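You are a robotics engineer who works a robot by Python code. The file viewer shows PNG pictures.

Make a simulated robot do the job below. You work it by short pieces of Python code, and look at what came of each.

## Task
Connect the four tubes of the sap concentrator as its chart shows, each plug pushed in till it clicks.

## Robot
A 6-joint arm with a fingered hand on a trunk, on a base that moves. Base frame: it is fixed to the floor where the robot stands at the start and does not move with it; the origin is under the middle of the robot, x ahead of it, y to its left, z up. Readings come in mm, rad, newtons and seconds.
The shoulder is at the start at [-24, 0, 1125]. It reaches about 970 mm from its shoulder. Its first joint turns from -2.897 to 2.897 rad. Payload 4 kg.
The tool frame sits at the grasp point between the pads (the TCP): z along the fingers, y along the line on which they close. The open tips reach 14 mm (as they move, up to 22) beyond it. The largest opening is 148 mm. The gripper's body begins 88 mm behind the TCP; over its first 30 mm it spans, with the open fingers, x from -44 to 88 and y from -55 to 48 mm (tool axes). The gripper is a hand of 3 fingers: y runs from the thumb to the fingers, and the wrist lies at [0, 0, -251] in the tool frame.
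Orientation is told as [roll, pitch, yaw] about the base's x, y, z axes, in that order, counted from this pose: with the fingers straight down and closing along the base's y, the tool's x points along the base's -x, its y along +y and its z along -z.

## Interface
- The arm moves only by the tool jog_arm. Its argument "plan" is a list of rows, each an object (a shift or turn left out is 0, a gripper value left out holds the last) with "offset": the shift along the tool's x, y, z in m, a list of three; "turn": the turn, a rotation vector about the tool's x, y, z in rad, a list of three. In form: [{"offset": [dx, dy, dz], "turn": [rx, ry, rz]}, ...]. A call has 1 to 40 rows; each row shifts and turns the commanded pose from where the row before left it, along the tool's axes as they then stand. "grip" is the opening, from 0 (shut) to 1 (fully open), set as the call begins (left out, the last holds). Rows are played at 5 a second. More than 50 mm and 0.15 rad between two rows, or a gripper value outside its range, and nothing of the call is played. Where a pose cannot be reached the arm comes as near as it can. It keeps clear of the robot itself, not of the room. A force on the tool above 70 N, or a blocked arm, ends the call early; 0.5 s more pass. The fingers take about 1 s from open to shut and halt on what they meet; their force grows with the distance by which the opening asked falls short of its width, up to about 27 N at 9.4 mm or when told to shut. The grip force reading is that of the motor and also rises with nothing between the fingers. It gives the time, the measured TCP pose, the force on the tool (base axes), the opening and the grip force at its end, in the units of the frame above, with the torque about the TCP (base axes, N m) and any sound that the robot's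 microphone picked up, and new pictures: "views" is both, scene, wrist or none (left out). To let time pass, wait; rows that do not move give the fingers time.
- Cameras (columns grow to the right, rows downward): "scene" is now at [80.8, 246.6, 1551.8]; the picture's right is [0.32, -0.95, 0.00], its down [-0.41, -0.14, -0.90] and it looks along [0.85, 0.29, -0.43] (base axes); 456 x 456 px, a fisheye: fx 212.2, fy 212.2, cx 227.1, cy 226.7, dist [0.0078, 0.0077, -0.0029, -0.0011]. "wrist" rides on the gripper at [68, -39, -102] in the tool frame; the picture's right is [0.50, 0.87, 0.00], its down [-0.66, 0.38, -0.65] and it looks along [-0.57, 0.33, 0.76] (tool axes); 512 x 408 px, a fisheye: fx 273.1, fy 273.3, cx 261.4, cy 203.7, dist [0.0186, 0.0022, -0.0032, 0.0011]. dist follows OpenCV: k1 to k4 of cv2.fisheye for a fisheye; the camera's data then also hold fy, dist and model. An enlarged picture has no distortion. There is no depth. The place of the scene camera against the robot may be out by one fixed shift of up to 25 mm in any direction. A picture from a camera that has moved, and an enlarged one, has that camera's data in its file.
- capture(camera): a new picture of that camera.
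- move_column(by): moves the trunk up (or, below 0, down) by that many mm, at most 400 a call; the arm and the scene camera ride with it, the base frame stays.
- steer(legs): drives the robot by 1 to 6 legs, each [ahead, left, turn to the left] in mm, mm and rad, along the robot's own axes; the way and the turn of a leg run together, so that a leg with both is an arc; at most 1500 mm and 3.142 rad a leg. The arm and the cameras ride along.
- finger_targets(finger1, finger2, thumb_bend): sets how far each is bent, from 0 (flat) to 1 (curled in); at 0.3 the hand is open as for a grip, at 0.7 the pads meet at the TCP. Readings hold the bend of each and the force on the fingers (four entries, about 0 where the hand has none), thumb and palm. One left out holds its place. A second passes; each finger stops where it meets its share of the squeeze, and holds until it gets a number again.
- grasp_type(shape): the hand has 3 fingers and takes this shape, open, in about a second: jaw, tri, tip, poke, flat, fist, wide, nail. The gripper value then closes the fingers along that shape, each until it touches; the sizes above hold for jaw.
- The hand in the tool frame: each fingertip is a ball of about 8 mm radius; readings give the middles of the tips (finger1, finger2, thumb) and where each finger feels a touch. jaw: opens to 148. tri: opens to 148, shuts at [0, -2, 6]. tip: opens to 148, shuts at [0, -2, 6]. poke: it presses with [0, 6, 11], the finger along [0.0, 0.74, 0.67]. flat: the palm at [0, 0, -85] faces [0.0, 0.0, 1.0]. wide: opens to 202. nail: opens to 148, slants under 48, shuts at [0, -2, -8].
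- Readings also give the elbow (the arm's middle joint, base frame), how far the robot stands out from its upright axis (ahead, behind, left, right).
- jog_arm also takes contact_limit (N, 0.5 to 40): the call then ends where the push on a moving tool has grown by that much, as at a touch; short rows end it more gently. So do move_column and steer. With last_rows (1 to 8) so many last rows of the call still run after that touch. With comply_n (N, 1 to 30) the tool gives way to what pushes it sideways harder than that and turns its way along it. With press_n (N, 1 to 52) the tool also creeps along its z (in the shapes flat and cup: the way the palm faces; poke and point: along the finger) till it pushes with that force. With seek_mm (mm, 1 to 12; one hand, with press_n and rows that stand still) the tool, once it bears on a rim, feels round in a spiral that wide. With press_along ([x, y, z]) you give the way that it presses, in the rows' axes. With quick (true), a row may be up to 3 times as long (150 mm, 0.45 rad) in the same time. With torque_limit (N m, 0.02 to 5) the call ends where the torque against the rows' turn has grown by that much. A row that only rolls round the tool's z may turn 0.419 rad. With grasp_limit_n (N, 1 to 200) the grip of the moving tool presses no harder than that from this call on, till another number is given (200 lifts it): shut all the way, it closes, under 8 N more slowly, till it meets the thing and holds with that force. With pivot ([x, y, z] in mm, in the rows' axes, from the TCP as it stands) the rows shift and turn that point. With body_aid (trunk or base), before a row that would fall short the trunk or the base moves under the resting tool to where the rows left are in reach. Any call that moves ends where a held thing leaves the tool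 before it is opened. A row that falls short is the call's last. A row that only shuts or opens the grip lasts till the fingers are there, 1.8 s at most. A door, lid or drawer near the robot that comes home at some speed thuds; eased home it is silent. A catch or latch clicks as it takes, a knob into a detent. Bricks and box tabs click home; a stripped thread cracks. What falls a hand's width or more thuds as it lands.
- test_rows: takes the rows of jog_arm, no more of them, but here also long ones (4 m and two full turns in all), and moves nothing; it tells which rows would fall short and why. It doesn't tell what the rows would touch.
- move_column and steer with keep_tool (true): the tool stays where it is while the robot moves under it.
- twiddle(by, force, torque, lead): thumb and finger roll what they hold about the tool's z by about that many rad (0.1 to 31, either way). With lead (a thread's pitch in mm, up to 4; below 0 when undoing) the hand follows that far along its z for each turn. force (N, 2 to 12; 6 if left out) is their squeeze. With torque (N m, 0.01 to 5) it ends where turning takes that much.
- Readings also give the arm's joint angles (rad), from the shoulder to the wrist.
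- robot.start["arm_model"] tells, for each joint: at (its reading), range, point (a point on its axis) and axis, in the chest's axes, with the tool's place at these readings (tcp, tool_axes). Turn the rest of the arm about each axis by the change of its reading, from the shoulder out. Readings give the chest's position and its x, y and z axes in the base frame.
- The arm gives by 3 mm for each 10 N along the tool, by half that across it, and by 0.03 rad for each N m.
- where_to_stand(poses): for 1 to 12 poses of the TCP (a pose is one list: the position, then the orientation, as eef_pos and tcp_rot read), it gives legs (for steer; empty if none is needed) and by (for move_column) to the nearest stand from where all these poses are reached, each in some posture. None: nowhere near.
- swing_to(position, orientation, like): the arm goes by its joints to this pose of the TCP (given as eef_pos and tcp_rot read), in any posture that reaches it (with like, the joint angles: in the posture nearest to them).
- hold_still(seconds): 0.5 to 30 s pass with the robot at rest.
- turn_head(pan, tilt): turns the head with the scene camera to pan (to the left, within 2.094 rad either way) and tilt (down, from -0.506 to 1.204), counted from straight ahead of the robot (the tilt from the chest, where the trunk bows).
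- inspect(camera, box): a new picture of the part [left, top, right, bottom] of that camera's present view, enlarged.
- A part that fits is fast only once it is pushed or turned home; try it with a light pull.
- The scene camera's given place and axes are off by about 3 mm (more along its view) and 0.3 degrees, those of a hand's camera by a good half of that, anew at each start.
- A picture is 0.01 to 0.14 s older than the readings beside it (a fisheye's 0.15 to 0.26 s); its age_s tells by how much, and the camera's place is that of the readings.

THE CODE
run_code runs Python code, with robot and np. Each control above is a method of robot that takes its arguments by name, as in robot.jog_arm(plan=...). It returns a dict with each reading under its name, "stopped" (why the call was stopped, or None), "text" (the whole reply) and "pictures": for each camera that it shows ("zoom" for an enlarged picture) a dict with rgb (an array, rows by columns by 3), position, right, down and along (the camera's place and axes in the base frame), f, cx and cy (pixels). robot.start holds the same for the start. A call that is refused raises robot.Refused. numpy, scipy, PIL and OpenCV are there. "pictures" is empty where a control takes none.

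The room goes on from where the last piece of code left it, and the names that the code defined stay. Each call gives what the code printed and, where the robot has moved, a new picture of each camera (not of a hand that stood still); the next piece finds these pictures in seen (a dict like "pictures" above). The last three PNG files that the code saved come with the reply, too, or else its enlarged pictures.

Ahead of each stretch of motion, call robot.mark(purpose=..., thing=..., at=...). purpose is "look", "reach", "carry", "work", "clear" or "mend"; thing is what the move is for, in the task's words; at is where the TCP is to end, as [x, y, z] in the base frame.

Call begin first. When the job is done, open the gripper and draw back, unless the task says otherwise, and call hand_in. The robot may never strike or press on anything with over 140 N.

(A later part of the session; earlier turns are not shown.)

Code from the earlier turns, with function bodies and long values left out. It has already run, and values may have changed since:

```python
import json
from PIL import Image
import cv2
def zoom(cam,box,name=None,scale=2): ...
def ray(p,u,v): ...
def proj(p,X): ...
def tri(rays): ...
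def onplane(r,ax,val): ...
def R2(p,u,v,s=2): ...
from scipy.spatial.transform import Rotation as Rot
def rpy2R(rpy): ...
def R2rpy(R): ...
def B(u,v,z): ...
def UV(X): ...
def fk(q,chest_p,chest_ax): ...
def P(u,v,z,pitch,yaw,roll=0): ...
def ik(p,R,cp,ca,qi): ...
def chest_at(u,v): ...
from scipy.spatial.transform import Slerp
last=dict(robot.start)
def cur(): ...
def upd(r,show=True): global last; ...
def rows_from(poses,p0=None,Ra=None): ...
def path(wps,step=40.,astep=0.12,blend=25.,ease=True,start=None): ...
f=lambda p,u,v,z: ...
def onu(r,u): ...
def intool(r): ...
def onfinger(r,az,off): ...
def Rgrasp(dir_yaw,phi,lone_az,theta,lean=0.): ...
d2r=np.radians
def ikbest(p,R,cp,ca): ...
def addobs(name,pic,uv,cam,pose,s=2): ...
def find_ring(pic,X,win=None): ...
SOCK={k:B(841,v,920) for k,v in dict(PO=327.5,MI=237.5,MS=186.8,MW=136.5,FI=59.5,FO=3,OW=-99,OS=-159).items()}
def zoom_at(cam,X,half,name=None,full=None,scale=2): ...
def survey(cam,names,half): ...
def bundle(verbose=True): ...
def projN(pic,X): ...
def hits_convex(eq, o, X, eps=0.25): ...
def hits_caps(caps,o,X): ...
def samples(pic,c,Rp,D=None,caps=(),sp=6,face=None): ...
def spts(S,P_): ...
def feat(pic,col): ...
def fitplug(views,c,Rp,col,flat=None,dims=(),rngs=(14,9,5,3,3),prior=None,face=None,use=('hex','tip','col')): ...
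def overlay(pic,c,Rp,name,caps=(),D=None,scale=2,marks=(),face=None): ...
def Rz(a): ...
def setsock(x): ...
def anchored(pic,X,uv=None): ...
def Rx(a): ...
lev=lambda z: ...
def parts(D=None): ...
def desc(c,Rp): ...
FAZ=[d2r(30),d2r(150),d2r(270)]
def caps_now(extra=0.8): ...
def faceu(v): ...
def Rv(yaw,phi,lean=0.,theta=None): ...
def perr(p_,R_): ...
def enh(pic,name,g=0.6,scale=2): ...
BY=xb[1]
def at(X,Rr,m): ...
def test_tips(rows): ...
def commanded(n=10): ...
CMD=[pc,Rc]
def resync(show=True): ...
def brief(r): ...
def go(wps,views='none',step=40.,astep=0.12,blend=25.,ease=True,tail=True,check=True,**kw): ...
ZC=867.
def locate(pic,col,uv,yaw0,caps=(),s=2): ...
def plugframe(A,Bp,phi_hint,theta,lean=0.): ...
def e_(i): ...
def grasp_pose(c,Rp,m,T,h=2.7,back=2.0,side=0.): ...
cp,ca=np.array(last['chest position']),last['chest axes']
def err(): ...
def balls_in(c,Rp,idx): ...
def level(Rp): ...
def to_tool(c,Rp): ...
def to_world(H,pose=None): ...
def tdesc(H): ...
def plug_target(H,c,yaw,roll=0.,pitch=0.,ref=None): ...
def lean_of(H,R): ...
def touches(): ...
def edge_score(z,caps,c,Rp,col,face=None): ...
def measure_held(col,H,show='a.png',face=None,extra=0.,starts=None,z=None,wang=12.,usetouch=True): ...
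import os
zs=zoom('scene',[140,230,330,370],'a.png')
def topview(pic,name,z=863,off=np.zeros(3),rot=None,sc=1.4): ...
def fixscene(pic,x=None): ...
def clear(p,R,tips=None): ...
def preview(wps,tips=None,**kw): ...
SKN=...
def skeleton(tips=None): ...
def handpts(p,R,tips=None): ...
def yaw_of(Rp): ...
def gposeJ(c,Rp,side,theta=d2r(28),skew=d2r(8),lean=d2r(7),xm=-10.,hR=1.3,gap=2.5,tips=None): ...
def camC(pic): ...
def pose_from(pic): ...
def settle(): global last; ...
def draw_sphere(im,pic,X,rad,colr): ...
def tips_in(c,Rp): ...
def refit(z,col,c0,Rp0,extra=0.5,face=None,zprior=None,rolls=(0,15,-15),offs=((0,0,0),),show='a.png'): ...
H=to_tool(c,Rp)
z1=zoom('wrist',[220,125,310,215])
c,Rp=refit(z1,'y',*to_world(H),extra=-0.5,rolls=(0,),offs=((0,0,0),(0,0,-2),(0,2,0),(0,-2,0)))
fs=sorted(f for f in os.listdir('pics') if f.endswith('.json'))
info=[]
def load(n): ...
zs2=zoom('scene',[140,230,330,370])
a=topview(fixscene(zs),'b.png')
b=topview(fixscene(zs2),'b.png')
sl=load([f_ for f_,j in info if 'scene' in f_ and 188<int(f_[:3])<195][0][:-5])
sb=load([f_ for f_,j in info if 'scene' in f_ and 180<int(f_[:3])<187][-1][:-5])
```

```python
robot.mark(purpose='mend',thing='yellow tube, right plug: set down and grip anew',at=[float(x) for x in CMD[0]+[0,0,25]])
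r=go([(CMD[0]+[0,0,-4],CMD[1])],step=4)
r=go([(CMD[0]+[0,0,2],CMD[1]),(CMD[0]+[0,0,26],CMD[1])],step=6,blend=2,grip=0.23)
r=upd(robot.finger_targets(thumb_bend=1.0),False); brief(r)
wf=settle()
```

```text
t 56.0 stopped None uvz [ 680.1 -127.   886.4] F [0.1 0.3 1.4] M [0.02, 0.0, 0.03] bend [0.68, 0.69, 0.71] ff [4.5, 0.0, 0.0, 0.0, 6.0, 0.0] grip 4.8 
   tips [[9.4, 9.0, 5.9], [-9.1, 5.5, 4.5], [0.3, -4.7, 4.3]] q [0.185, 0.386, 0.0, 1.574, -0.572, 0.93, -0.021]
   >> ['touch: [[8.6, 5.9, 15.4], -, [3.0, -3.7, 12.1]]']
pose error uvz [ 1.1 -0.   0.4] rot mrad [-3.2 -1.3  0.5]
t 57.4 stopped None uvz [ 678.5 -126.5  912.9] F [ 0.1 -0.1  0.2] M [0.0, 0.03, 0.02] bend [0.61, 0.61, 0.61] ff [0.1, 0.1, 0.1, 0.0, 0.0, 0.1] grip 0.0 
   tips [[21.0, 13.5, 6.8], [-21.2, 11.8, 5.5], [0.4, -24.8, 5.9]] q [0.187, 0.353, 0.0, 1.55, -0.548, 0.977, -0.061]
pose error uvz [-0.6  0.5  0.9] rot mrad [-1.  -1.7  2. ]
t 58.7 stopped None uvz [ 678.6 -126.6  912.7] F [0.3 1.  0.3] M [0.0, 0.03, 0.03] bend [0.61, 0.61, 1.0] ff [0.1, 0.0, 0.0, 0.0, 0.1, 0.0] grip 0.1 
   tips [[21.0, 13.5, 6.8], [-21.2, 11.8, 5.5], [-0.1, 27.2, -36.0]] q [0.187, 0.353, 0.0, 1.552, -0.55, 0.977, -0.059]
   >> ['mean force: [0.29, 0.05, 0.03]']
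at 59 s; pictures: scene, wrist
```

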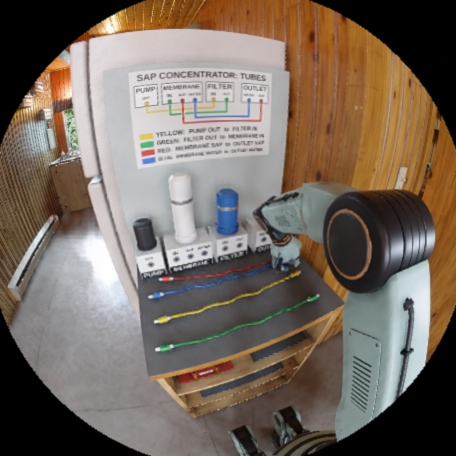

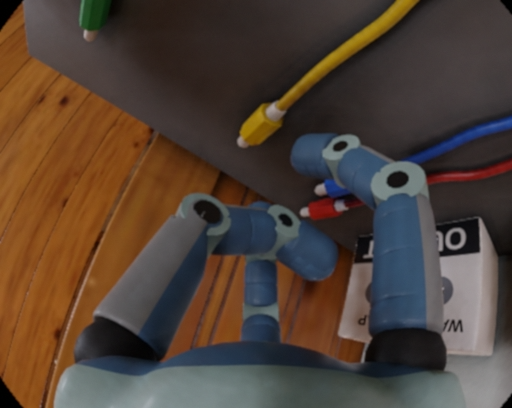

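```python
zy=zoom_at('wrist',onplane(ray(wf,261,124),2,ZC),40,None,wf)
cy,Ry=locate(zy,'y',tuple((proj(zy,onplane(ray(wf,261,124),2,ZC))+.5)*2),-88)
SKC=np.array([[-28,-6,-25,23,-42],[-15,8.8,-21,34.7,-41],[-5,18,-16,41,-41.5],[0,20,-12,41,-41]])
def skeleton(tips=None):
    out=[]
    for i,(az,tp) in enumerate(zip(FAZ,tips if tips is not None else last['fingertips'])):
        e=np.array([np.cos(az),np.sin(az),0]); n=np.array([-e[1],e[0],0]); tp=np.array(tp,float); r_=tp@e; lat=tp@n
        T_=SKC if r_<0 else SKN
        k=[np.interp(r_,T_[:,0],T_[:,j]) for j in range(1,5)]
        dj=e*k[0]+[0,0,k[1]]+n*lat*0.8; mj=e*k[2]+[0,0,k[3]]+n*lat*0.5; bj=e*37+[0,0,-88]
        out+=[(tp,dj,9.0),(dj,mj,9.),(mj,bj,10.5)]
    return out
def nails(tips=None):
    out=[]; sk=skeleton(tips)
    for i in range(3):
        tp,dj,_=sk[3*i]; a=(tp-dj)/np.linalg.norm(tp-dj); n=np.array([-np.sin(FAZ[i]),np.cos(FAZ[i]),0]); b=np.cross(n,a); b*=np.sign(b@e_(i)*a[2]-b[2]*(a@e_(i)))
        out+=[tp+8.8*a+4*b+s*4.5*n for s in(1,-1)]
    return out
def handpts(p,R,tips=None):
    P_=[]
    for j,(a,b,r_) in enumerate(skeleton(tips)): P_+=[(a,8.3 if j%3==0 else r_-0.5),(b,r_)]
    for z in(-85,-136): P_+=[(np.array([48*np.cos(a),48*np.sin(a),z]),0.) for a in np.arange(16)*np.pi/8]
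    P_+=[(np.array([72,-41,-107.]),15),(np.array([82,-47,-120.]),16),(np.array([0,0,-251.]),55),(np.array([0,0,-190.]),50)]
    P_+=[(x,0.) for x in nails(tips)]
    return [(UV(p+R@a),r_) for a,r_ in P_]
def gposeV(c,Rp,theta=d2r(28),x0=-1.,h=3.6,lean=0.,rc=17.):
    """even pinch of finger 1 and 2; x0,h: where the tips' middles first meet the plug"""
    Rt=Rgrasp(yaw_of(Rp),np.pi/2,0.,theta,lean); tp=np.array(last['fingertips']); zt=(tp[0,2]+tp[1,2])/2
    m=np.array([0,rc/2,zt]); return (c+level(Rp)@np.array([x0,0,h])-Rt@m,Rt)
def tips_at(g,c,Rp): return [np.round(level(Rp).T@(g[0]+g[1]@np.array(x)-c),1) for x in last['fingertips']]
g=gposeV(cy,Ry); print(tips_at(g,cy,Ry),clear(*g))
hov=(g[0]+[0,0,22],g[1])
preview([hov])
print(ik(*g,cp,ca,[0.2,0.4,0,1.5,-0.5,0.9,1.7]))
robot.mark(purpose='reach',thing='yellow tube, right plug',at=[float(x) for x in g[0]])
r=go([((CMD[0]+hov[0])/2+[0,0,8],Slerp([0,1],Rot.from_matrix([CMD[1],hov[1]]))(0.5).as_matrix()),hov],step=15,astep=0.135)
wf=settle(); zy=zoom_at('wrist',cy,46,None,wf)
c,Rp,D,q=fitplug([(zy,caps_now(1.))],cy,Ry,'y',flat='z',rngs=(30,20,14,9,5,3,3)); print(desc(c,Rp),q,tips_in(c,Rp))
overlay(zy,c,Rp,'a.png',caps=caps_now(1.));
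```

```text
y uvz [ 673.6 -141.4  868.1] yaw -83.9 pitch 0.0 roll 0.0 (183, 0.1383873435946863)
[array([ 3.7, 21. ,  5.4]), array([  1.6, -21.2,   5.7]), array([-4.3, -0.1, 49.6])] ([(3.5, 55), (3.7, 56), (5.5, 0)], [(49.0, 53), (80.7, 51), (90.5, 50)], [(96.4, 6)])
16 rows; table (24.1, 55) box (49.0, 53) wall [94.8, 93.2, 91.0] (85.8, 10) | end ([(25.5, 55), (25.7, 56), (27.5, 0)], [(49.0, 53), (81.9, 51), (84.0, 50)], [(96.4, 6)])
every row is in reach
(array([ 0.2 ,  0.38,  0.  ,  1.62, -0.57,  0.87,  1.63]), np.float64(7.703606591439218e-10))
t 62.0 stopped None uvz [ 673.1 -131.3  895.5] F [-0.3 -0.6  1.4] M [0.03, -0.02, 0.03] bend [0.61, 0.61, 1.0] ff [0.0, 0.0, 0.0, 0.0, 0.0, 0.1] grip 0.1 
   tips [[21.0, 13.5, 6.8], [-21.2, 11.8, 5.5], [0.6, 29.5, -38.2]] q [0.202, 0.354, 0.0, 1.602, -0.552, 0.911, 1.597]
pose error uvz [ 0.7 -1.2  0.4] rot mrad [-4.6  2.5 -0.7]
uvz [ 673.6 -142.3  866.2] yaw -84.2 pitch 0.0 roll 0.0 (173, 0.1314109312047879) [array([ 3.4, 21.9, 27.6]), array([  1.4, -20.3,  28. ]), array([-3.7,  1.5, 74.8])]
at 62 s; pictures: scene, wrist, a.png
```

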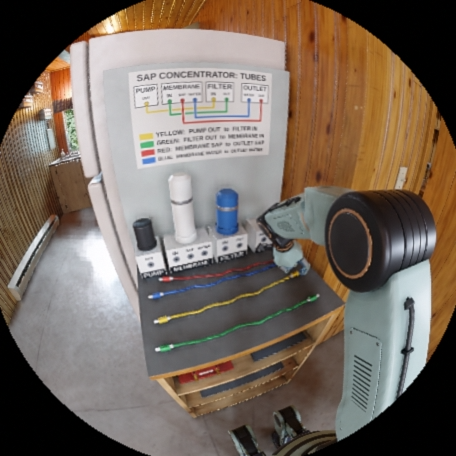

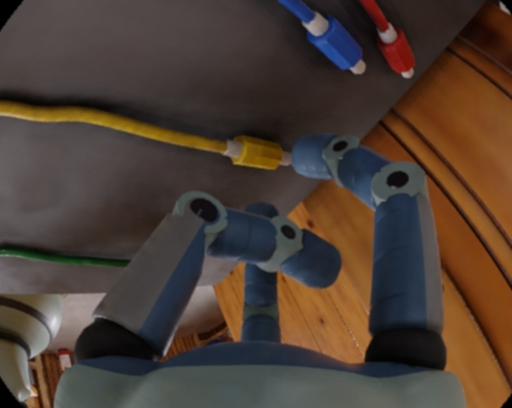

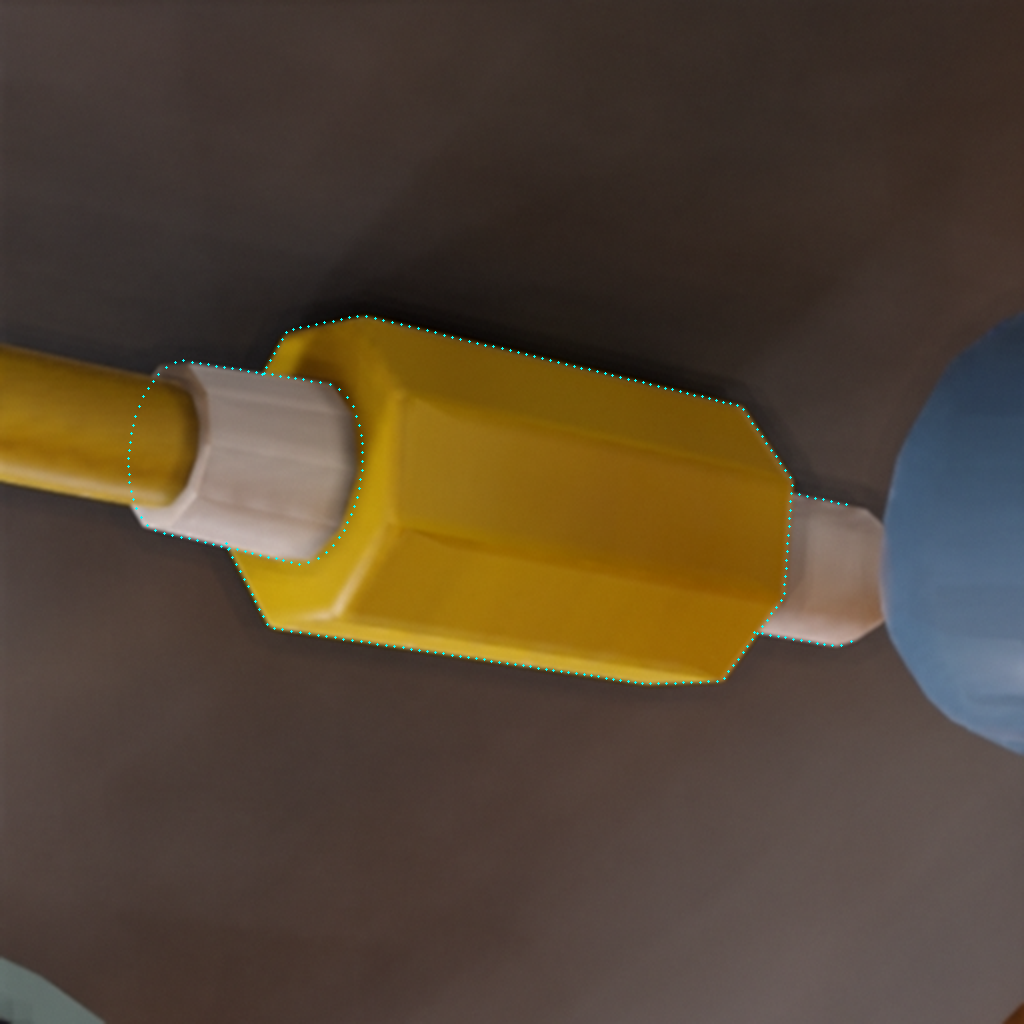

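```python
cy,Ry=c,Rp
g=gposeV(cy,Ry,x0=-1.,h=869.4-cy[2]); e0=err(); print(UV(e0))
r=go([(g[0]-0.7*e0,g[1])],step=7)
settle(); print(tips_in(cy,Ry),clear(*cur())[0])
r=upd(robot.finger_targets(finger1=0.75,finger2=0.75),False); brief(r)
wf=settle(); print(tips_in(cy,Ry))
z1=zoom_at('wrist',cy,50,None,wf)
p,R=cur(); tp=np.array(last['fingertips']); W=level(Ry); m=W.T@(p+R@((tp[0]+tp[1])/2)-cy)
c,Rp=refit(z1,'y',cy+W@np.array([m[0]+1,m[1],0]),Ry,rolls=(0,),offs=((0,0,0),(3,0,0),(-3,0,0)),zprior=866.5)
```

```text
[ 0.84 -0.53 -1.71]
t 63.4 stopped None uvz [ 672.2 -131.1  871.7] F [0.6 0.2 0.1] M [-0.01, 0.01, -0.01] bend [0.61, 0.61, 1.0] ff [0.0, 0.0, 0.0, 0.0, 0.0, 0.1] grip 0.1 
   tips [[21.0, 13.5, 6.8], [-21.2, 11.8, 5.5], [0.6, 29.5, -38.2]] q [0.201, 0.384, 0.0, 1.623, -0.574, 0.869, 1.634]
pose error uvz [ 0.4 -0.5 -0.3] rot mrad [-4.8  4.5  6.3]
[array([ 2.1, 22.6,  5.4]), array([  0.2, -19.6,   5.9]), array([-4.9,  2.3, 52.7])] [(1.6, 55), (2.0, 56), (3.6, 0)]
t 64.6 stopped None uvz [ 672.2 -131.7  873.1] F [-1.  -1.8  3.1] M [-0.02, -0.02, -0.03] bend [0.67, 0.68, 1.0] ff [8.1, 8.0, 0.0, 0.1, 0.0, 0.1] grip 8.0 
   tips [[12.9, 4.4, 4.7], [-12.7, 3.3, 4.8], [-0.1, 28.3, -39.2]] q [0.201, 0.382, 0.0, 1.623, -0.576, 0.871, 1.632]
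   >> ['mean force: [0.28, -0.51, 1.86]', 'touch: [[8.0, 3.9, 6.4], [-8.4, 3.6, 6.0], -]']
[array([-6.2, 14.1,  5.4]), array([ -6.9, -11.5,   4.8]), array([-5.9,  1.2, 55.4])]
86.7 uvz [ 673.  -137.8  867. ] yaw -82.7 pitch 1.5 roll -3.9 tip [ 676.5 -164.6  867.7] (109, 0.5042816904117299)
86.7 uvz [ 673.  -137.8  867. ] yaw -82.7 pitch 1.5 roll -3.9 tip [ 676.5 -164.6  867.7] (109, 0.5298575035134806)
86.6 uvz [ 673.  -137.8  867. ] yaw -82.7 pitch 1.5 roll -3.8 tip [ 676.5 -164.6  867.7] (109, 0.5179620251432949)
tips [array([-1.3, 14.2,  4.6]), array([ -2.7, -11.4,   4.1]), array([-1.3,  1.3, 54.7])] touch [array([-1. ,  9.3,  2.9]), array([-1.8, -7.1,  3.2])]
in tool c [-1.3  3.5  9.5] az 88.7 tilt 26.8
at 65 s; pictures: scene, wrist, a.png
```

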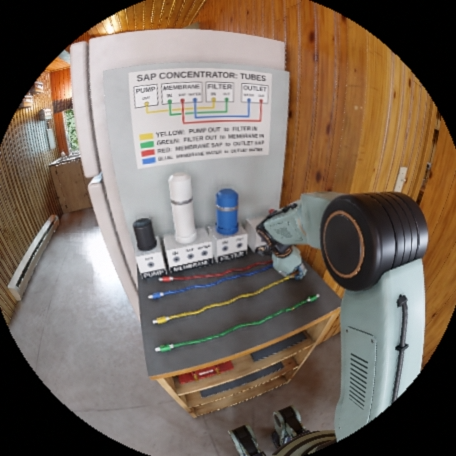

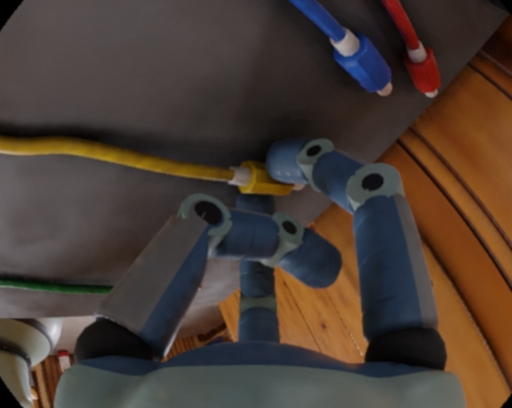

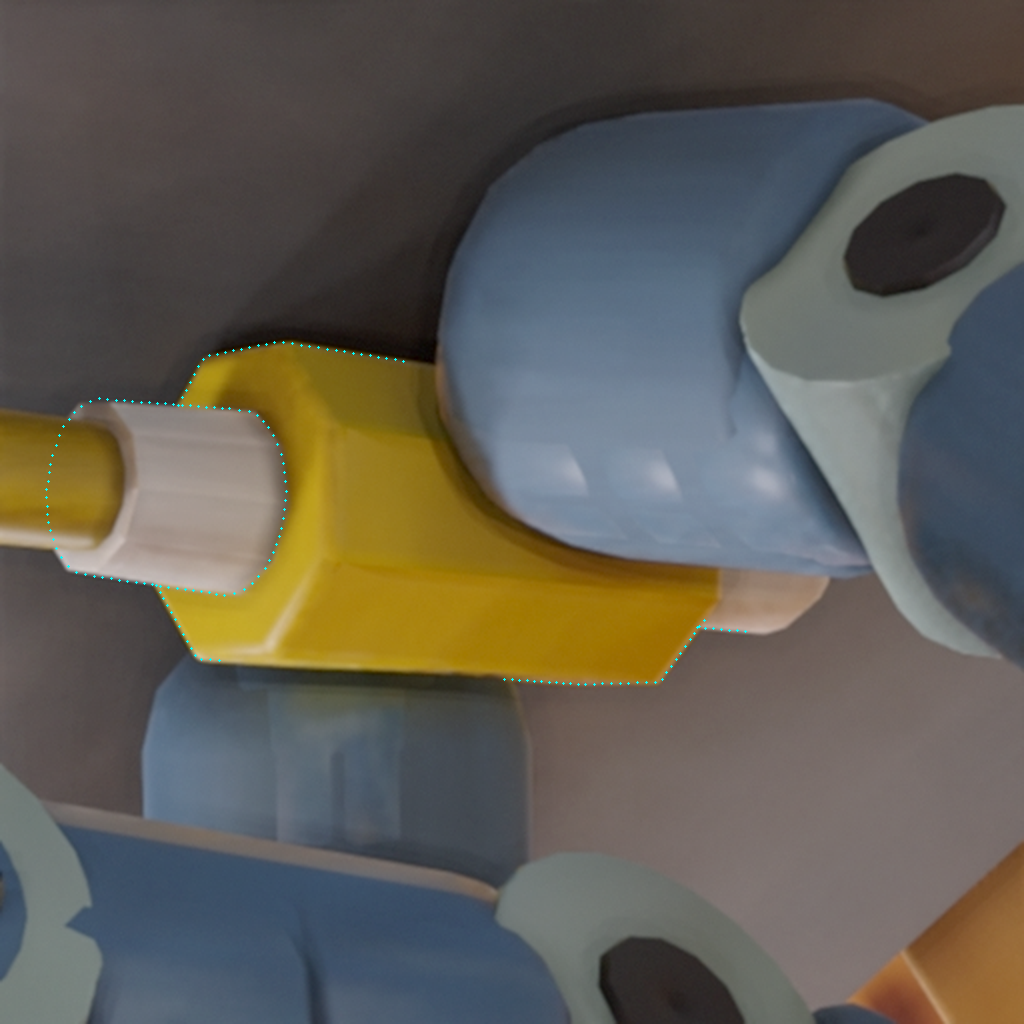

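```python
H=to_tool(c,Rp); H0=H
robot.mark(purpose='carry',thing='yellow tube, right plug to FILTER IN',at=[float(x) for x in plug_target(H,SOCK['FI']-B(13,0,0),BY,0)[0]])
l1=(CMD[0]+[0,0,12],CMD[1]); l2=plug_target(H,B(688,-112,888),d2r(-45),0)
preview([l1,l2])
r=go([l1,l2],step=12,astep=0.1,blend=6)
def held(col,H,half=50,face=None,offs=((0,0,0),),yaws=(0,),show='a.png'):
    wf=settle(); c,Rp=to_world(H); z=zoom_at('wrist',c,half,None,wf); caps=caps_now(0.5); out=[]
    p,R=cur(); tp=np.array(last['fingertips']); m=p+R@((tp[0]+tp[1])/2); W=level(Rp); c=c+W[:,1]*((m-c)@W[:,1]-1.0)*0.5
    for dy in yaws:
      for off in offs:
        cs=c+W@np.array(off,float); R0_=Rz(d2r(dy))@Rp; a_=R0_[:,0]
        pr=lambda c,R:list((c-cs)*0.15)+list(np.cross(R[:,0],a_)*4)
        try: c2,Rp2,D,q=fitplug([(z,caps)],cs,R0_,col,rngs=(24,14,9,5,3,3),prior=pr,face=face)
        except Exception as e: continue
        out.append((edge_score(z,caps,c2,Rp2,col,face),c2,Rp2,q))
    out.sort(key=lambda x:-x[0])
    for sc,c2,Rp2,q in out[:2]: print(round(sc,1),desc(c2,Rp2),'tip',np.round(UV(c2+27*Rp2[:,0]),1),q)
    sc,c2,Rp2,q=out[0]; H2=to_tool(c2,Rp2)
    print('tips',tips_in(c2,Rp2)[:2],'touch',[np.round(level(Rp2).T@(p+R@np.array(x)-c2),1) for x in touches() if x is not None]); print(tdesc(H2))
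    if show:
        zz=dict(z); zz['rgb']=(255*(z['rgb']/255.)**0.7).astype(np.uint8); overlay(zz,c2,Rp2,show,caps=caps,face=face)
    return H2,z
H,z=held('y',H,yaws=(0,-10,-20))
def top(name='b.png'):
    zz=zoom('scene',[135,225,335,375]); return topview(fixscene(zz),name)
top();
```

```text
8 rows; table (9.0, 56) box (44.0, 52) wall [103.4, 104.4, 105.7] (103.4, 7) | end ([(21.6, 56), (22.5, 55), (24.0, 6)], [(44.0, 52), (49.0, 53), (88.5, 5)], [(107.0, 10)])
every row is in reach
t 66.9 stopped None uvz [ 684.6 -106.7  894.7] F [ 0.4 -0.1  0. ] M [-0.04, -0.03, 0.03] bend [0.67, 0.68, 1.0] ff [7.1, 7.4, 0.0, 0.0, 0.1, 0.0] grip 7.0 
   tips [[12.9, 4.4, 4.7], [-13.2, 3.0, 4.9], [-0.1, 28.3, -39.2]] q [0.257, 0.227, 0.0, 1.81, -0.375, 0.529, 0.855]
   >> ['touch: [[7.8, 3.2, 6.9], [-7.3, 2.5, 5.7], -]']
pose error uvz [ 0.9 -0.9 -0.2] rot mrad [0.5 1.2 0.1]
89.0 uvz [ 688.9 -111.   887.5] yaw -50.0 pitch 1.4 roll -4.8 tip [ 706.2 -131.7  888.2] (116, 0.3387226782613877)
89.0 uvz [ 688.9 -111.1  887.5] yaw -50.0 pitch 1.4 roll -4.8 tip [ 706.2 -131.7  888.2] (116, 0.3396605217917148)
tips [array([-1.6, 13.8,  6. ]), array([ -1. , -12.3,   4.9])] touch [array([-1.3,  8.7,  3.4]), array([-1.5, -6.4,  4. ])]
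in tool c [-1.   2.3 10.2] az 94.3 tilt 25.6
at 67 s; pictures: scene, wrist, a.png, b.png
```

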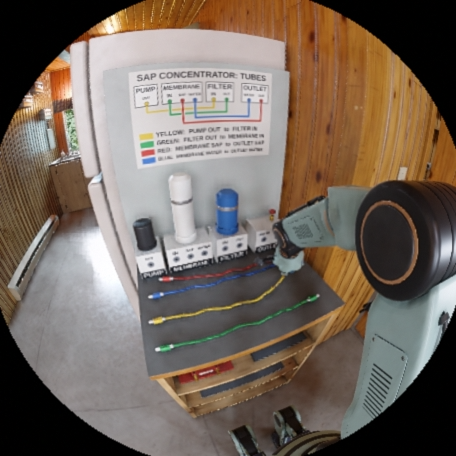

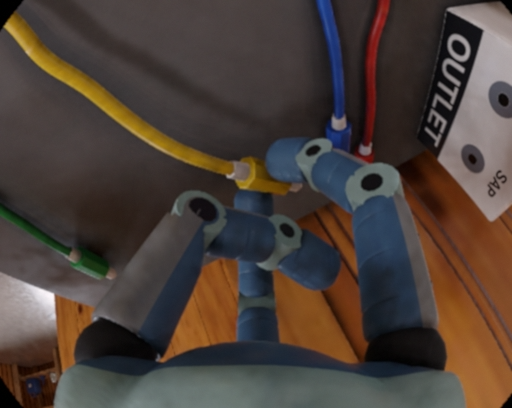

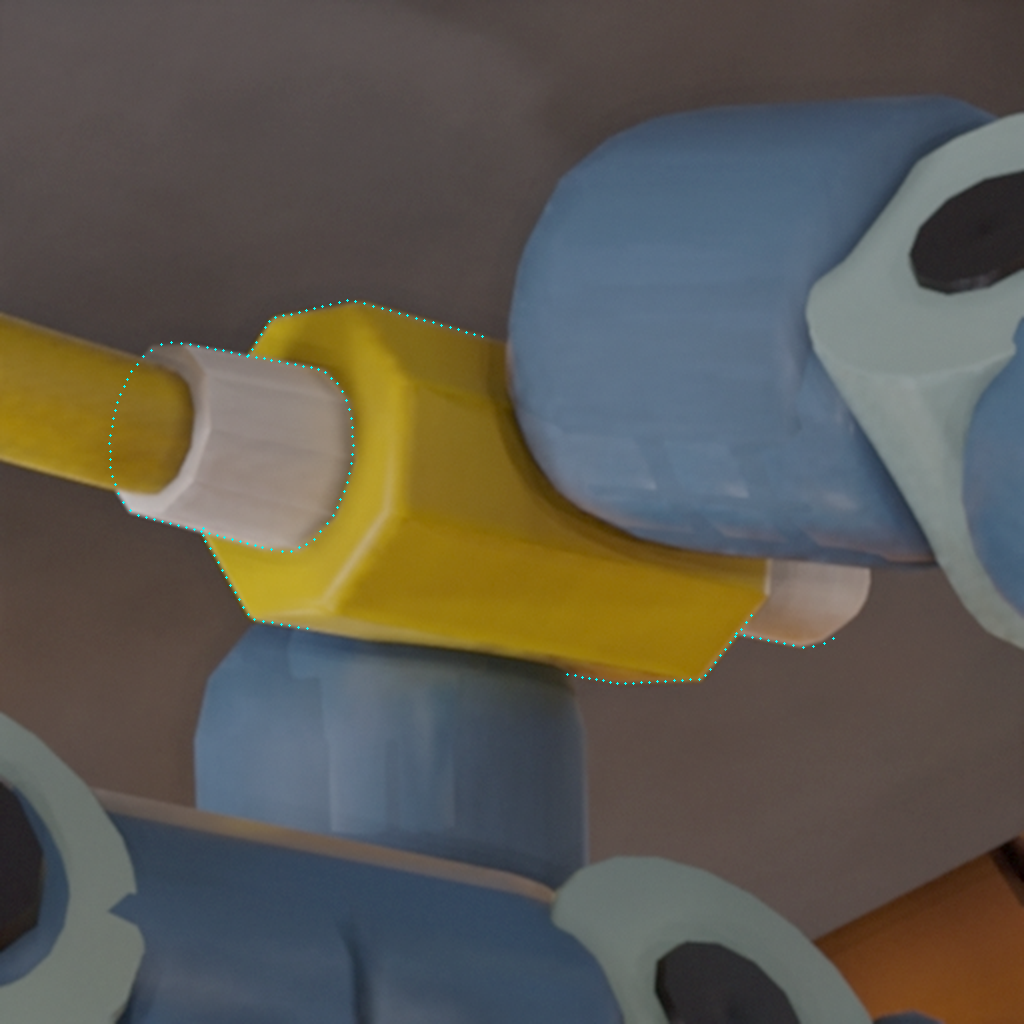

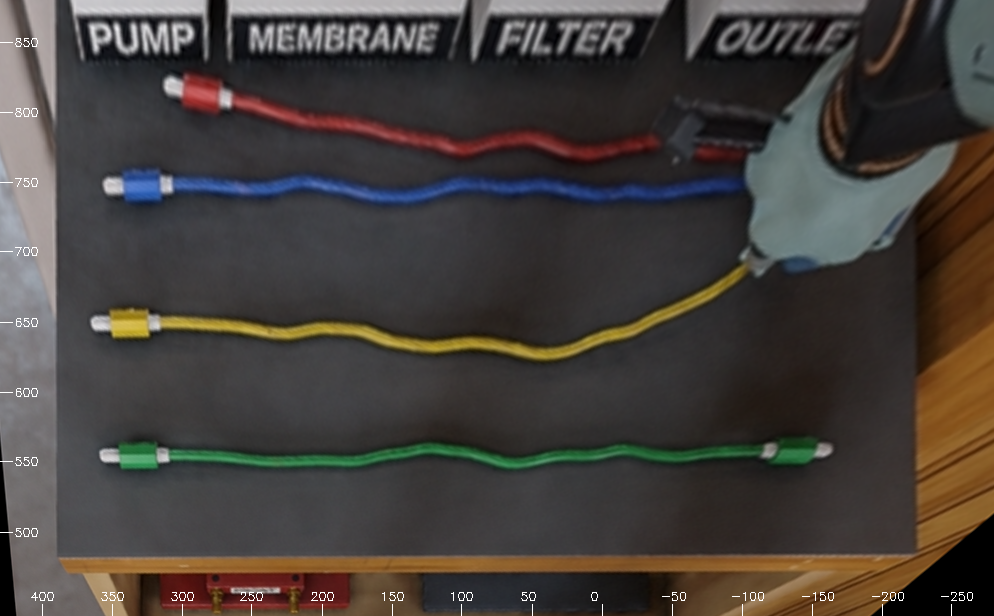

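```python
r=upd(robot.hold_still(seconds=1.5),False); brief(r)
H1,z=held('y',H,show=None)
```

```text
t 68.8 stopped None uvz [ 684.6 -106.5  894.7] F [ 0.2  1.3 -0.7] M [0.0, -0.04, -0.03] bend [0.67, 0.68, 1.0] ff [7.2, 7.3, 0.1, 0.0, 0.0, 0.0] grip 7.5 
   tips [[12.9, 4.4, 4.7], [-13.2, 3.0, 4.9], [-0.1, 28.3, -39.2]] q [0.255, 0.227, 0.0, 1.808, -0.375, 0.531, 0.857]
   >> ['mean force: [0.16, 0.08, -0.28]', 'touch: [[8.0, 3.2, 7.1], [-6.7, 2.9, 6.6], -]']
93.5 uvz [ 689.  -110.9  887.5] yaw -50.4 pitch 1.4 roll -4.8 tip [ 706.2 -131.7  888.2] (115, 0.37472670914234774)
tips [array([-1.6, 13.7,  5.9]), array([ -0.9, -12.4,   4.8])] touch [array([-1.2,  8.9,  3.1]), array([-0.7, -5.8,  3.3])]
in tool c [-1.   2.3 10.1] az 94.6 tilt 25.4
at 69 s; pictures: scene, wrist, 292_zoom.png
```

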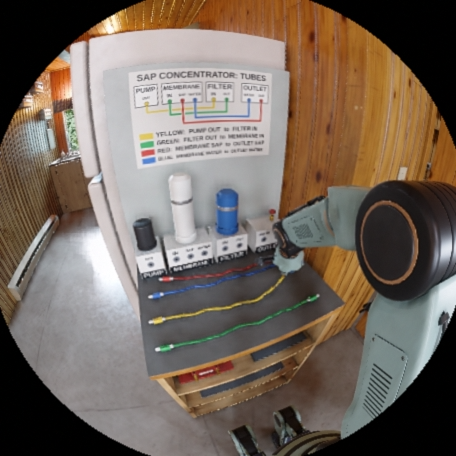

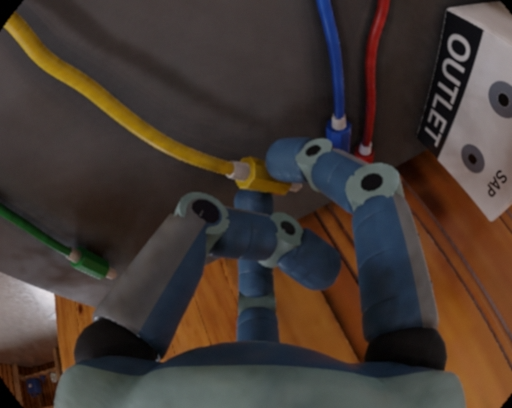

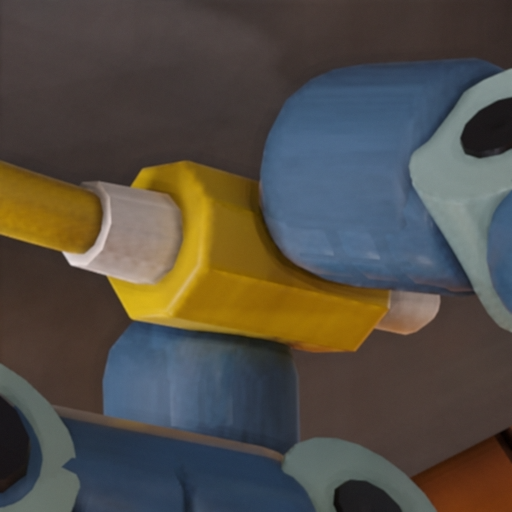

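```python
import inspect as _i
_=top()
from PIL import Image
s=robot.capture(camera='scene')['pictures']['scene']
Image.fromarray(s['rgb']).resize((912,912)).save('c.png')
w=settle()
Image.fromarray(w['rgb']).resize((1024,816)).save('a.png')
print(UV(cur()[0]),desc(*to_world(H)))
```

```text
[ 685.   -105.45  895.47] uvz [ 689.  -110.9  887.4] yaw -50.1 pitch 1.4 roll -4.7
at 69 s; pictures: b.png, c.png, a.png
```

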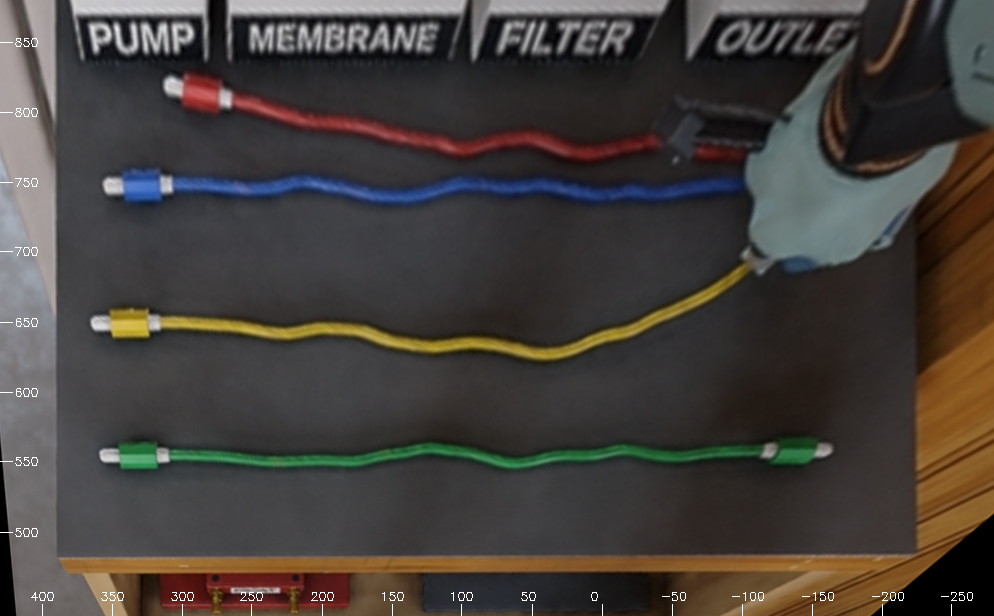

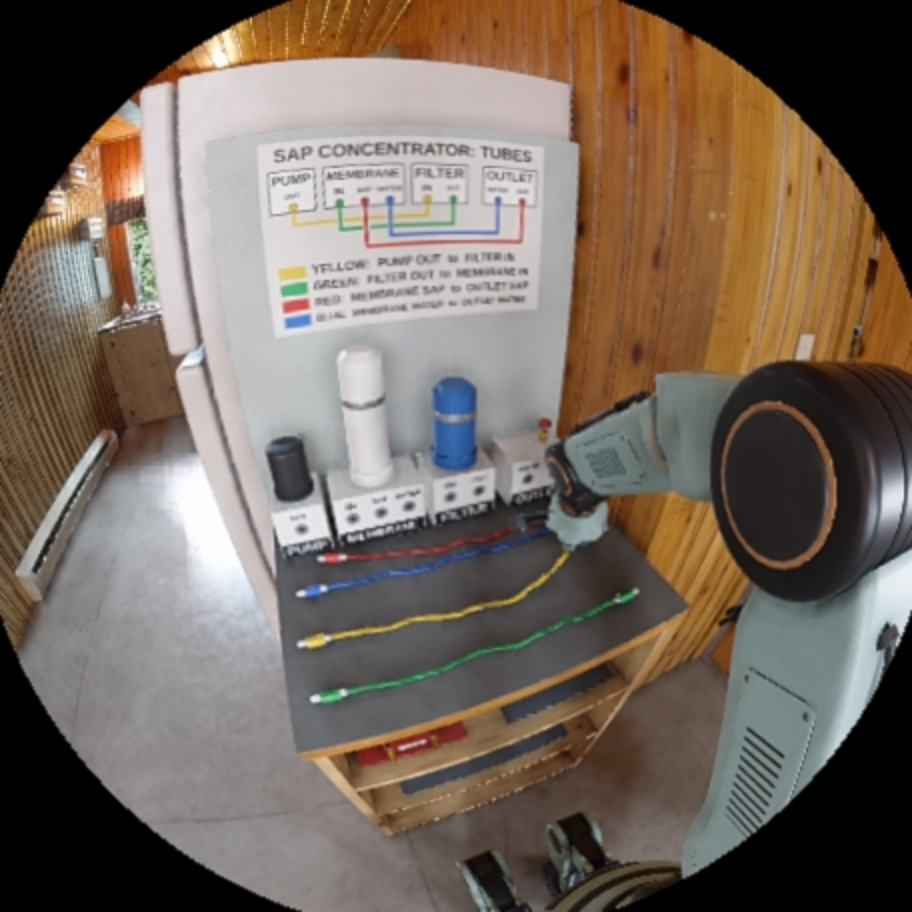

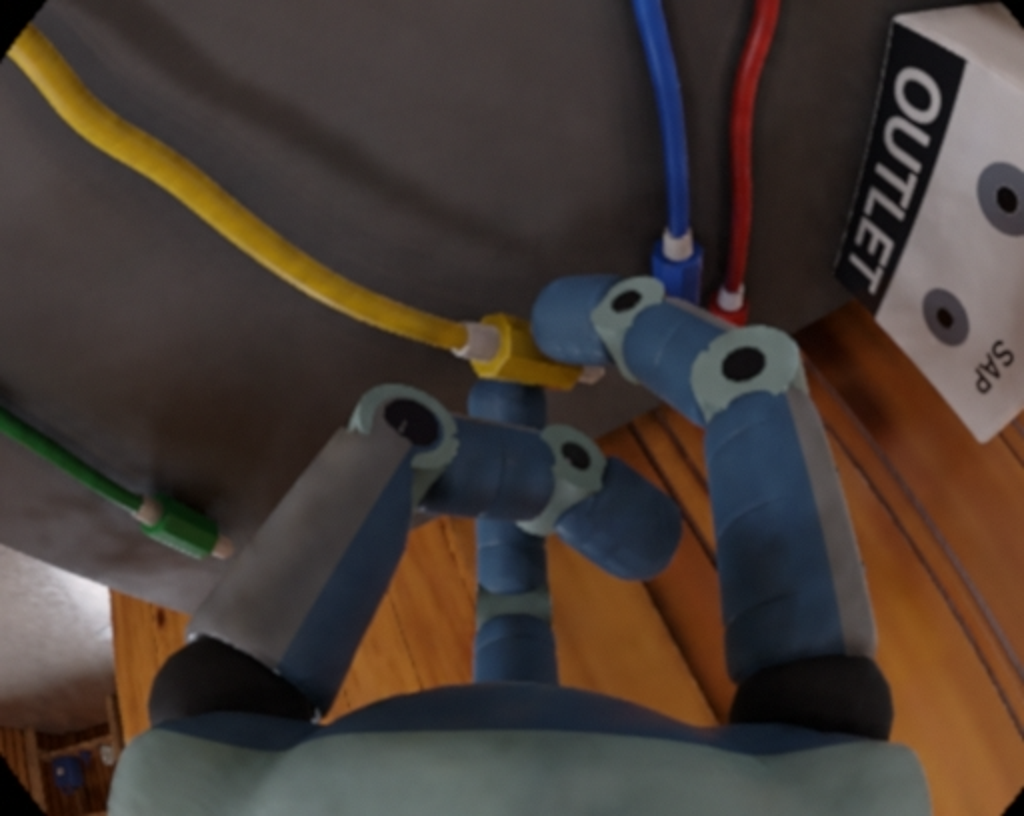

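```python
print(np.degrees(lean_of(H,CMD[1])))
robot.mark(purpose='carry',thing='yellow plug to FILTER IN',at=[float(x) for x in plug_target(H,SOCK['FI']-B(13,0,0),0.)[0]])
w1=plug_target(H,B(755,-100,910),d2r(-22))
w2=plug_target(H,B(785,-30,919),d2r(0))
preview([w1,w2],step=22,astep=0.09)
```

```text
2.547813272917953
12 rows; table (23.5, 56) box (44.0, 52) wall [106.6, 106.1, 105.9] (105.9, 10) | end ([(54.0, 55), (54.0, 56), (56.4, 0)], [(44.0, 52), (45.9, 7), (46.0, 12)], [(165.8, 52)])
every row is in reach
at 69 s; pictures: scene, wrist
```

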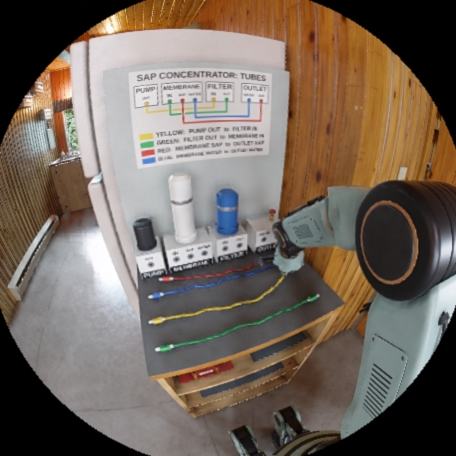

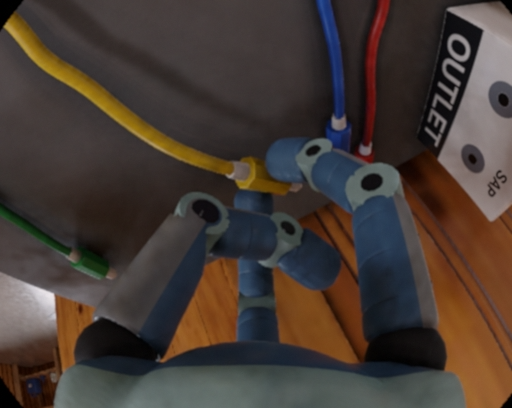

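```python
r=go([w1,w2],step=22,astep=0.09)
H,z=held('y',H,face=841,yaws=(0,-8))
_=top()
```

```text
t 71.7 stopped None uvz [777.9 -29.  925. ] F [ 0.4 -1.   0.1] M [0.02, 0.0, -0.01] bend [0.67, 0.69, 1.0] ff [7.0, 7.2, 0.0, 0.1, 0.0, 0.1] grip 7.2 
   tips [[12.9, 4.4, 4.7], [-11.2, 2.3, 4.5], [-0.1, 28.3, -39.2]] q [0.23, 0.34, 0.0, 1.508, 0.225, 0.663, -0.436]
   >> ['touch: [[8.1, 2.8, 6.7], [-7.7, 2.1, 5.9], -]']
pose error uvz [-0.5  0.2 -2.2] rot mrad [ 0.5 -1.1 -2.1]
79.2 uvz [785.1 -29.3 917.9] yaw -2.3 pitch 1.8 roll -3.9 tip [812.1 -30.4 918.8] (111, 0.42640022606584005)
68.0 uvz [785. -29. 918.] yaw -1.7 pitch 1.7 roll -0.9 tip [811.9 -29.8 918.8] (106, 0.5317164729499544)
tips [array([-1.9, 13.9,  5.8]), array([ -1.4, -10.3,   5.9])] touch [array([-2. ,  9. ,  3.5]), array([-1.3, -6.8,  4.4])]
in tool c [-1.   2.1 10.6] az 96.7 tilt 23.9
at 72 s; pictures: scene, wrist, a.png, b.png
```

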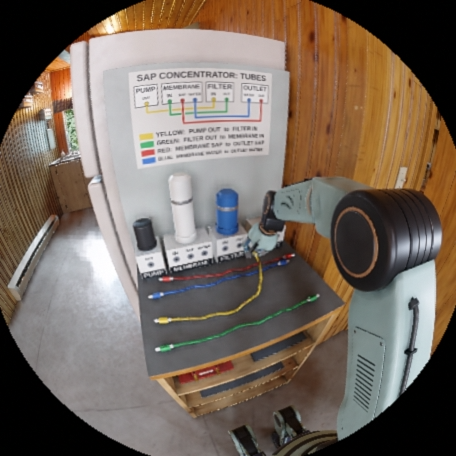

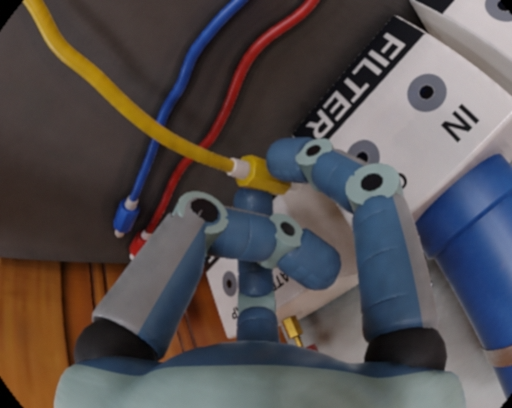

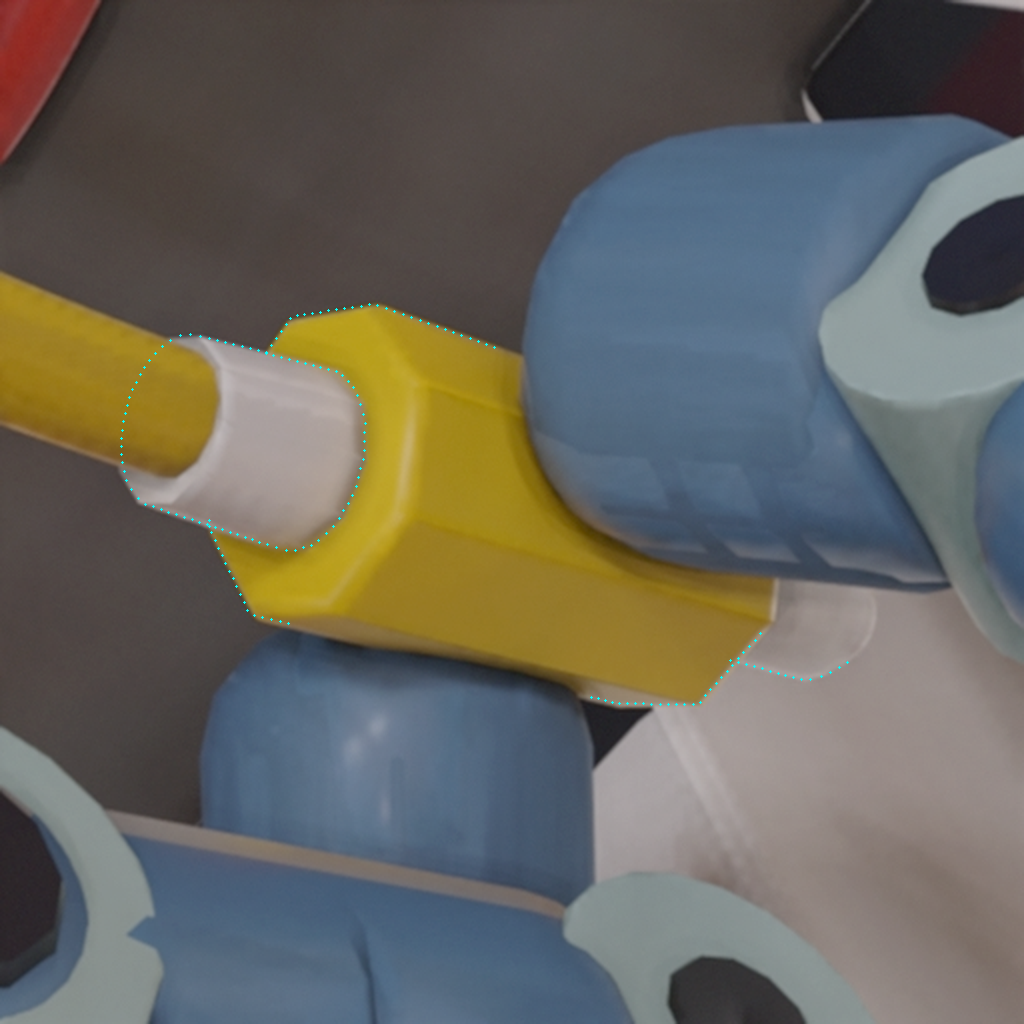

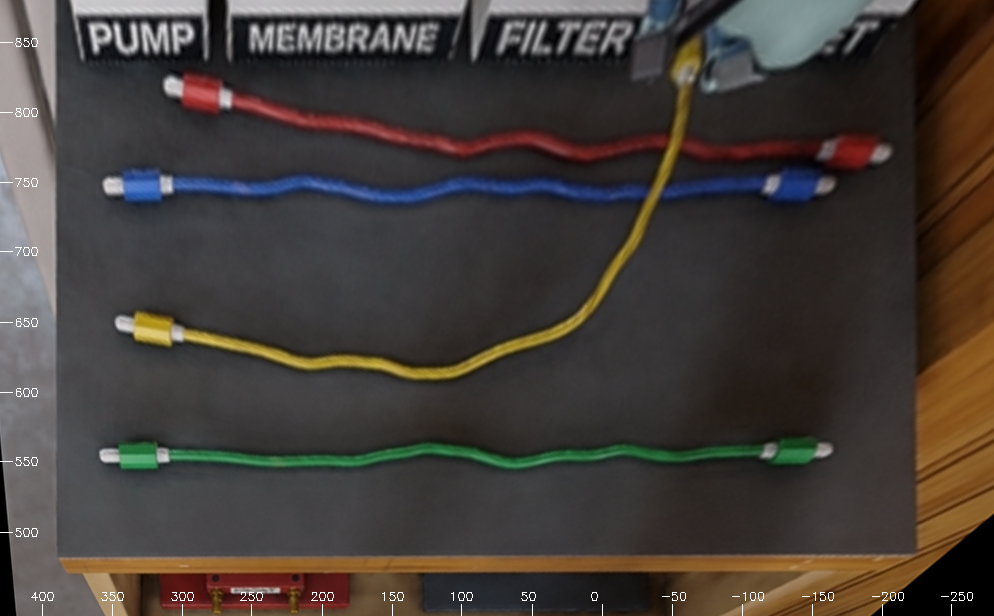

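```python
w=plug_target(H,B(792,22,920),d2r(0))
r=go([w],step=22,astep=0.09)
_=top()
```

```text
t 73.4 stopped None uvz [785.5  21.6 928.5] F [ 0.  -0.6 -0.3] M [-0.02, -0.01, 0.01] bend [0.67, 0.69, 1.0] ff [6.9, 7.0, 0.1, 0.0, 0.1, 0.0] grip 6.6 
   tips [[12.9, 4.4, 4.7], [-11.2, 2.3, 4.5], [-0.1, 28.3, -39.2]] q [0.126, 0.346, 0.0, 1.48, 0.11, 0.693, -0.302]
   >> ['touch: [[7.8, 3.0, 7.0], [-7.0, 1.9, 6.3], -]']
pose error uvz [-0.2 -1.1 -0.3] rot mrad [-1.5 -4.2 -3.5]
at 73 s; pictures: scene, wrist, b.png
```

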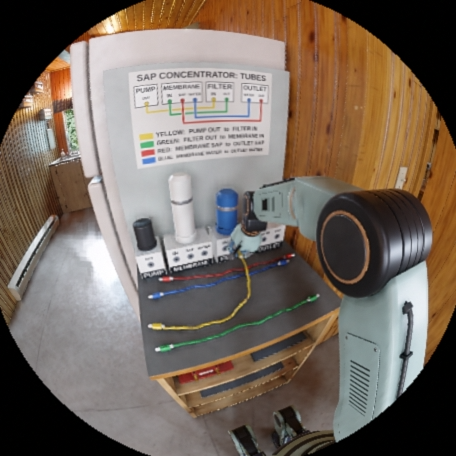

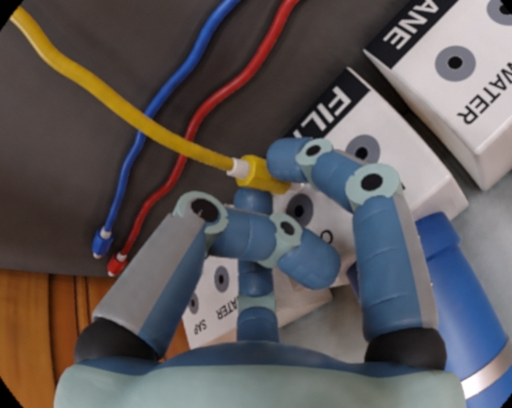

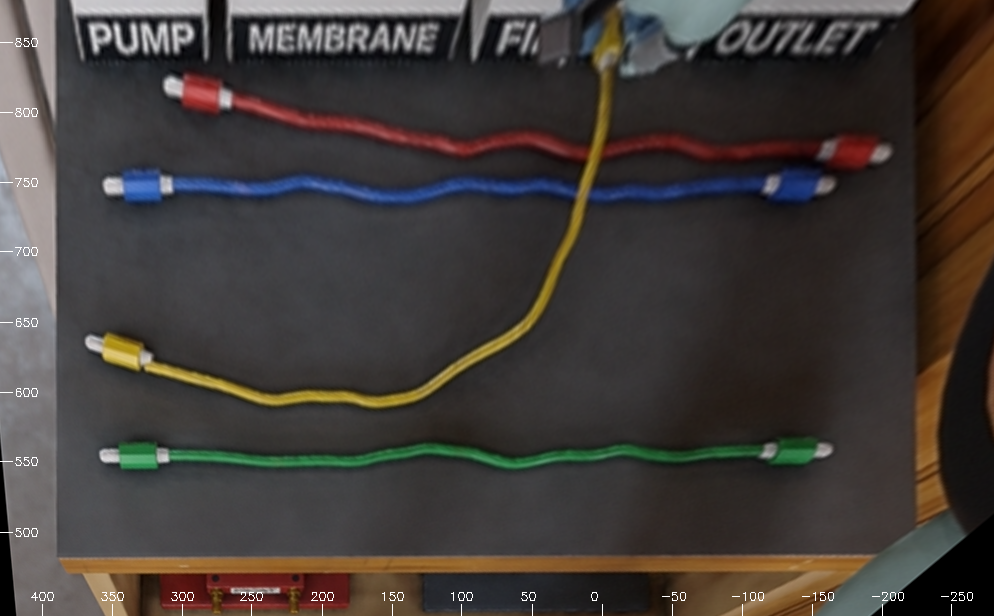

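```python
H,z=held('y',H,face=841,yaws=(0,))
def socks(keys,wf=None,name=None,face=None):
    wf=wf or settle(); out={}
    for k in keys:
        zz=zoom_at('wrist',SOCK[k],45,name if k==keys[0] else None,wf)
        f=find_ring(zz,SOCK[k])
        if f is None: continue
        ry=R2(zz,*f[0],s=1)
        X=onu(ry,face if face else faceu(UV(SOCK[k])[1])) 
        out[k]=(ry,X); print(k,np.round(UV(X),1),'ref',np.round(UV(SOCK[k]),1),round(f[1],2))
    return out
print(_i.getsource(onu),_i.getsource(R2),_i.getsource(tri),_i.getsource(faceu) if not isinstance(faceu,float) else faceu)
```

```text
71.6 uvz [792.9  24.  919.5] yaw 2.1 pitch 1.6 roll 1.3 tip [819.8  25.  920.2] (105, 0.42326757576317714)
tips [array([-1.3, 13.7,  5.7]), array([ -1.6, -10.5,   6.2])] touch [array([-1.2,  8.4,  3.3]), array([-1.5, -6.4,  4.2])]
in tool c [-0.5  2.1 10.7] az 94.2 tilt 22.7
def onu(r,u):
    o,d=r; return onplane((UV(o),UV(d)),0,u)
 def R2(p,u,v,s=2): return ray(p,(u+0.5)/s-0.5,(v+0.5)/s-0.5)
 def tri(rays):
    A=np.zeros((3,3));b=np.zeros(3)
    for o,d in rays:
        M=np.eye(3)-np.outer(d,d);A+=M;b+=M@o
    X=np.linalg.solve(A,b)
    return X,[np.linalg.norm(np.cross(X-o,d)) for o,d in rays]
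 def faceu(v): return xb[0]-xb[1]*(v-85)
at 74 s; pictures: a.png
```

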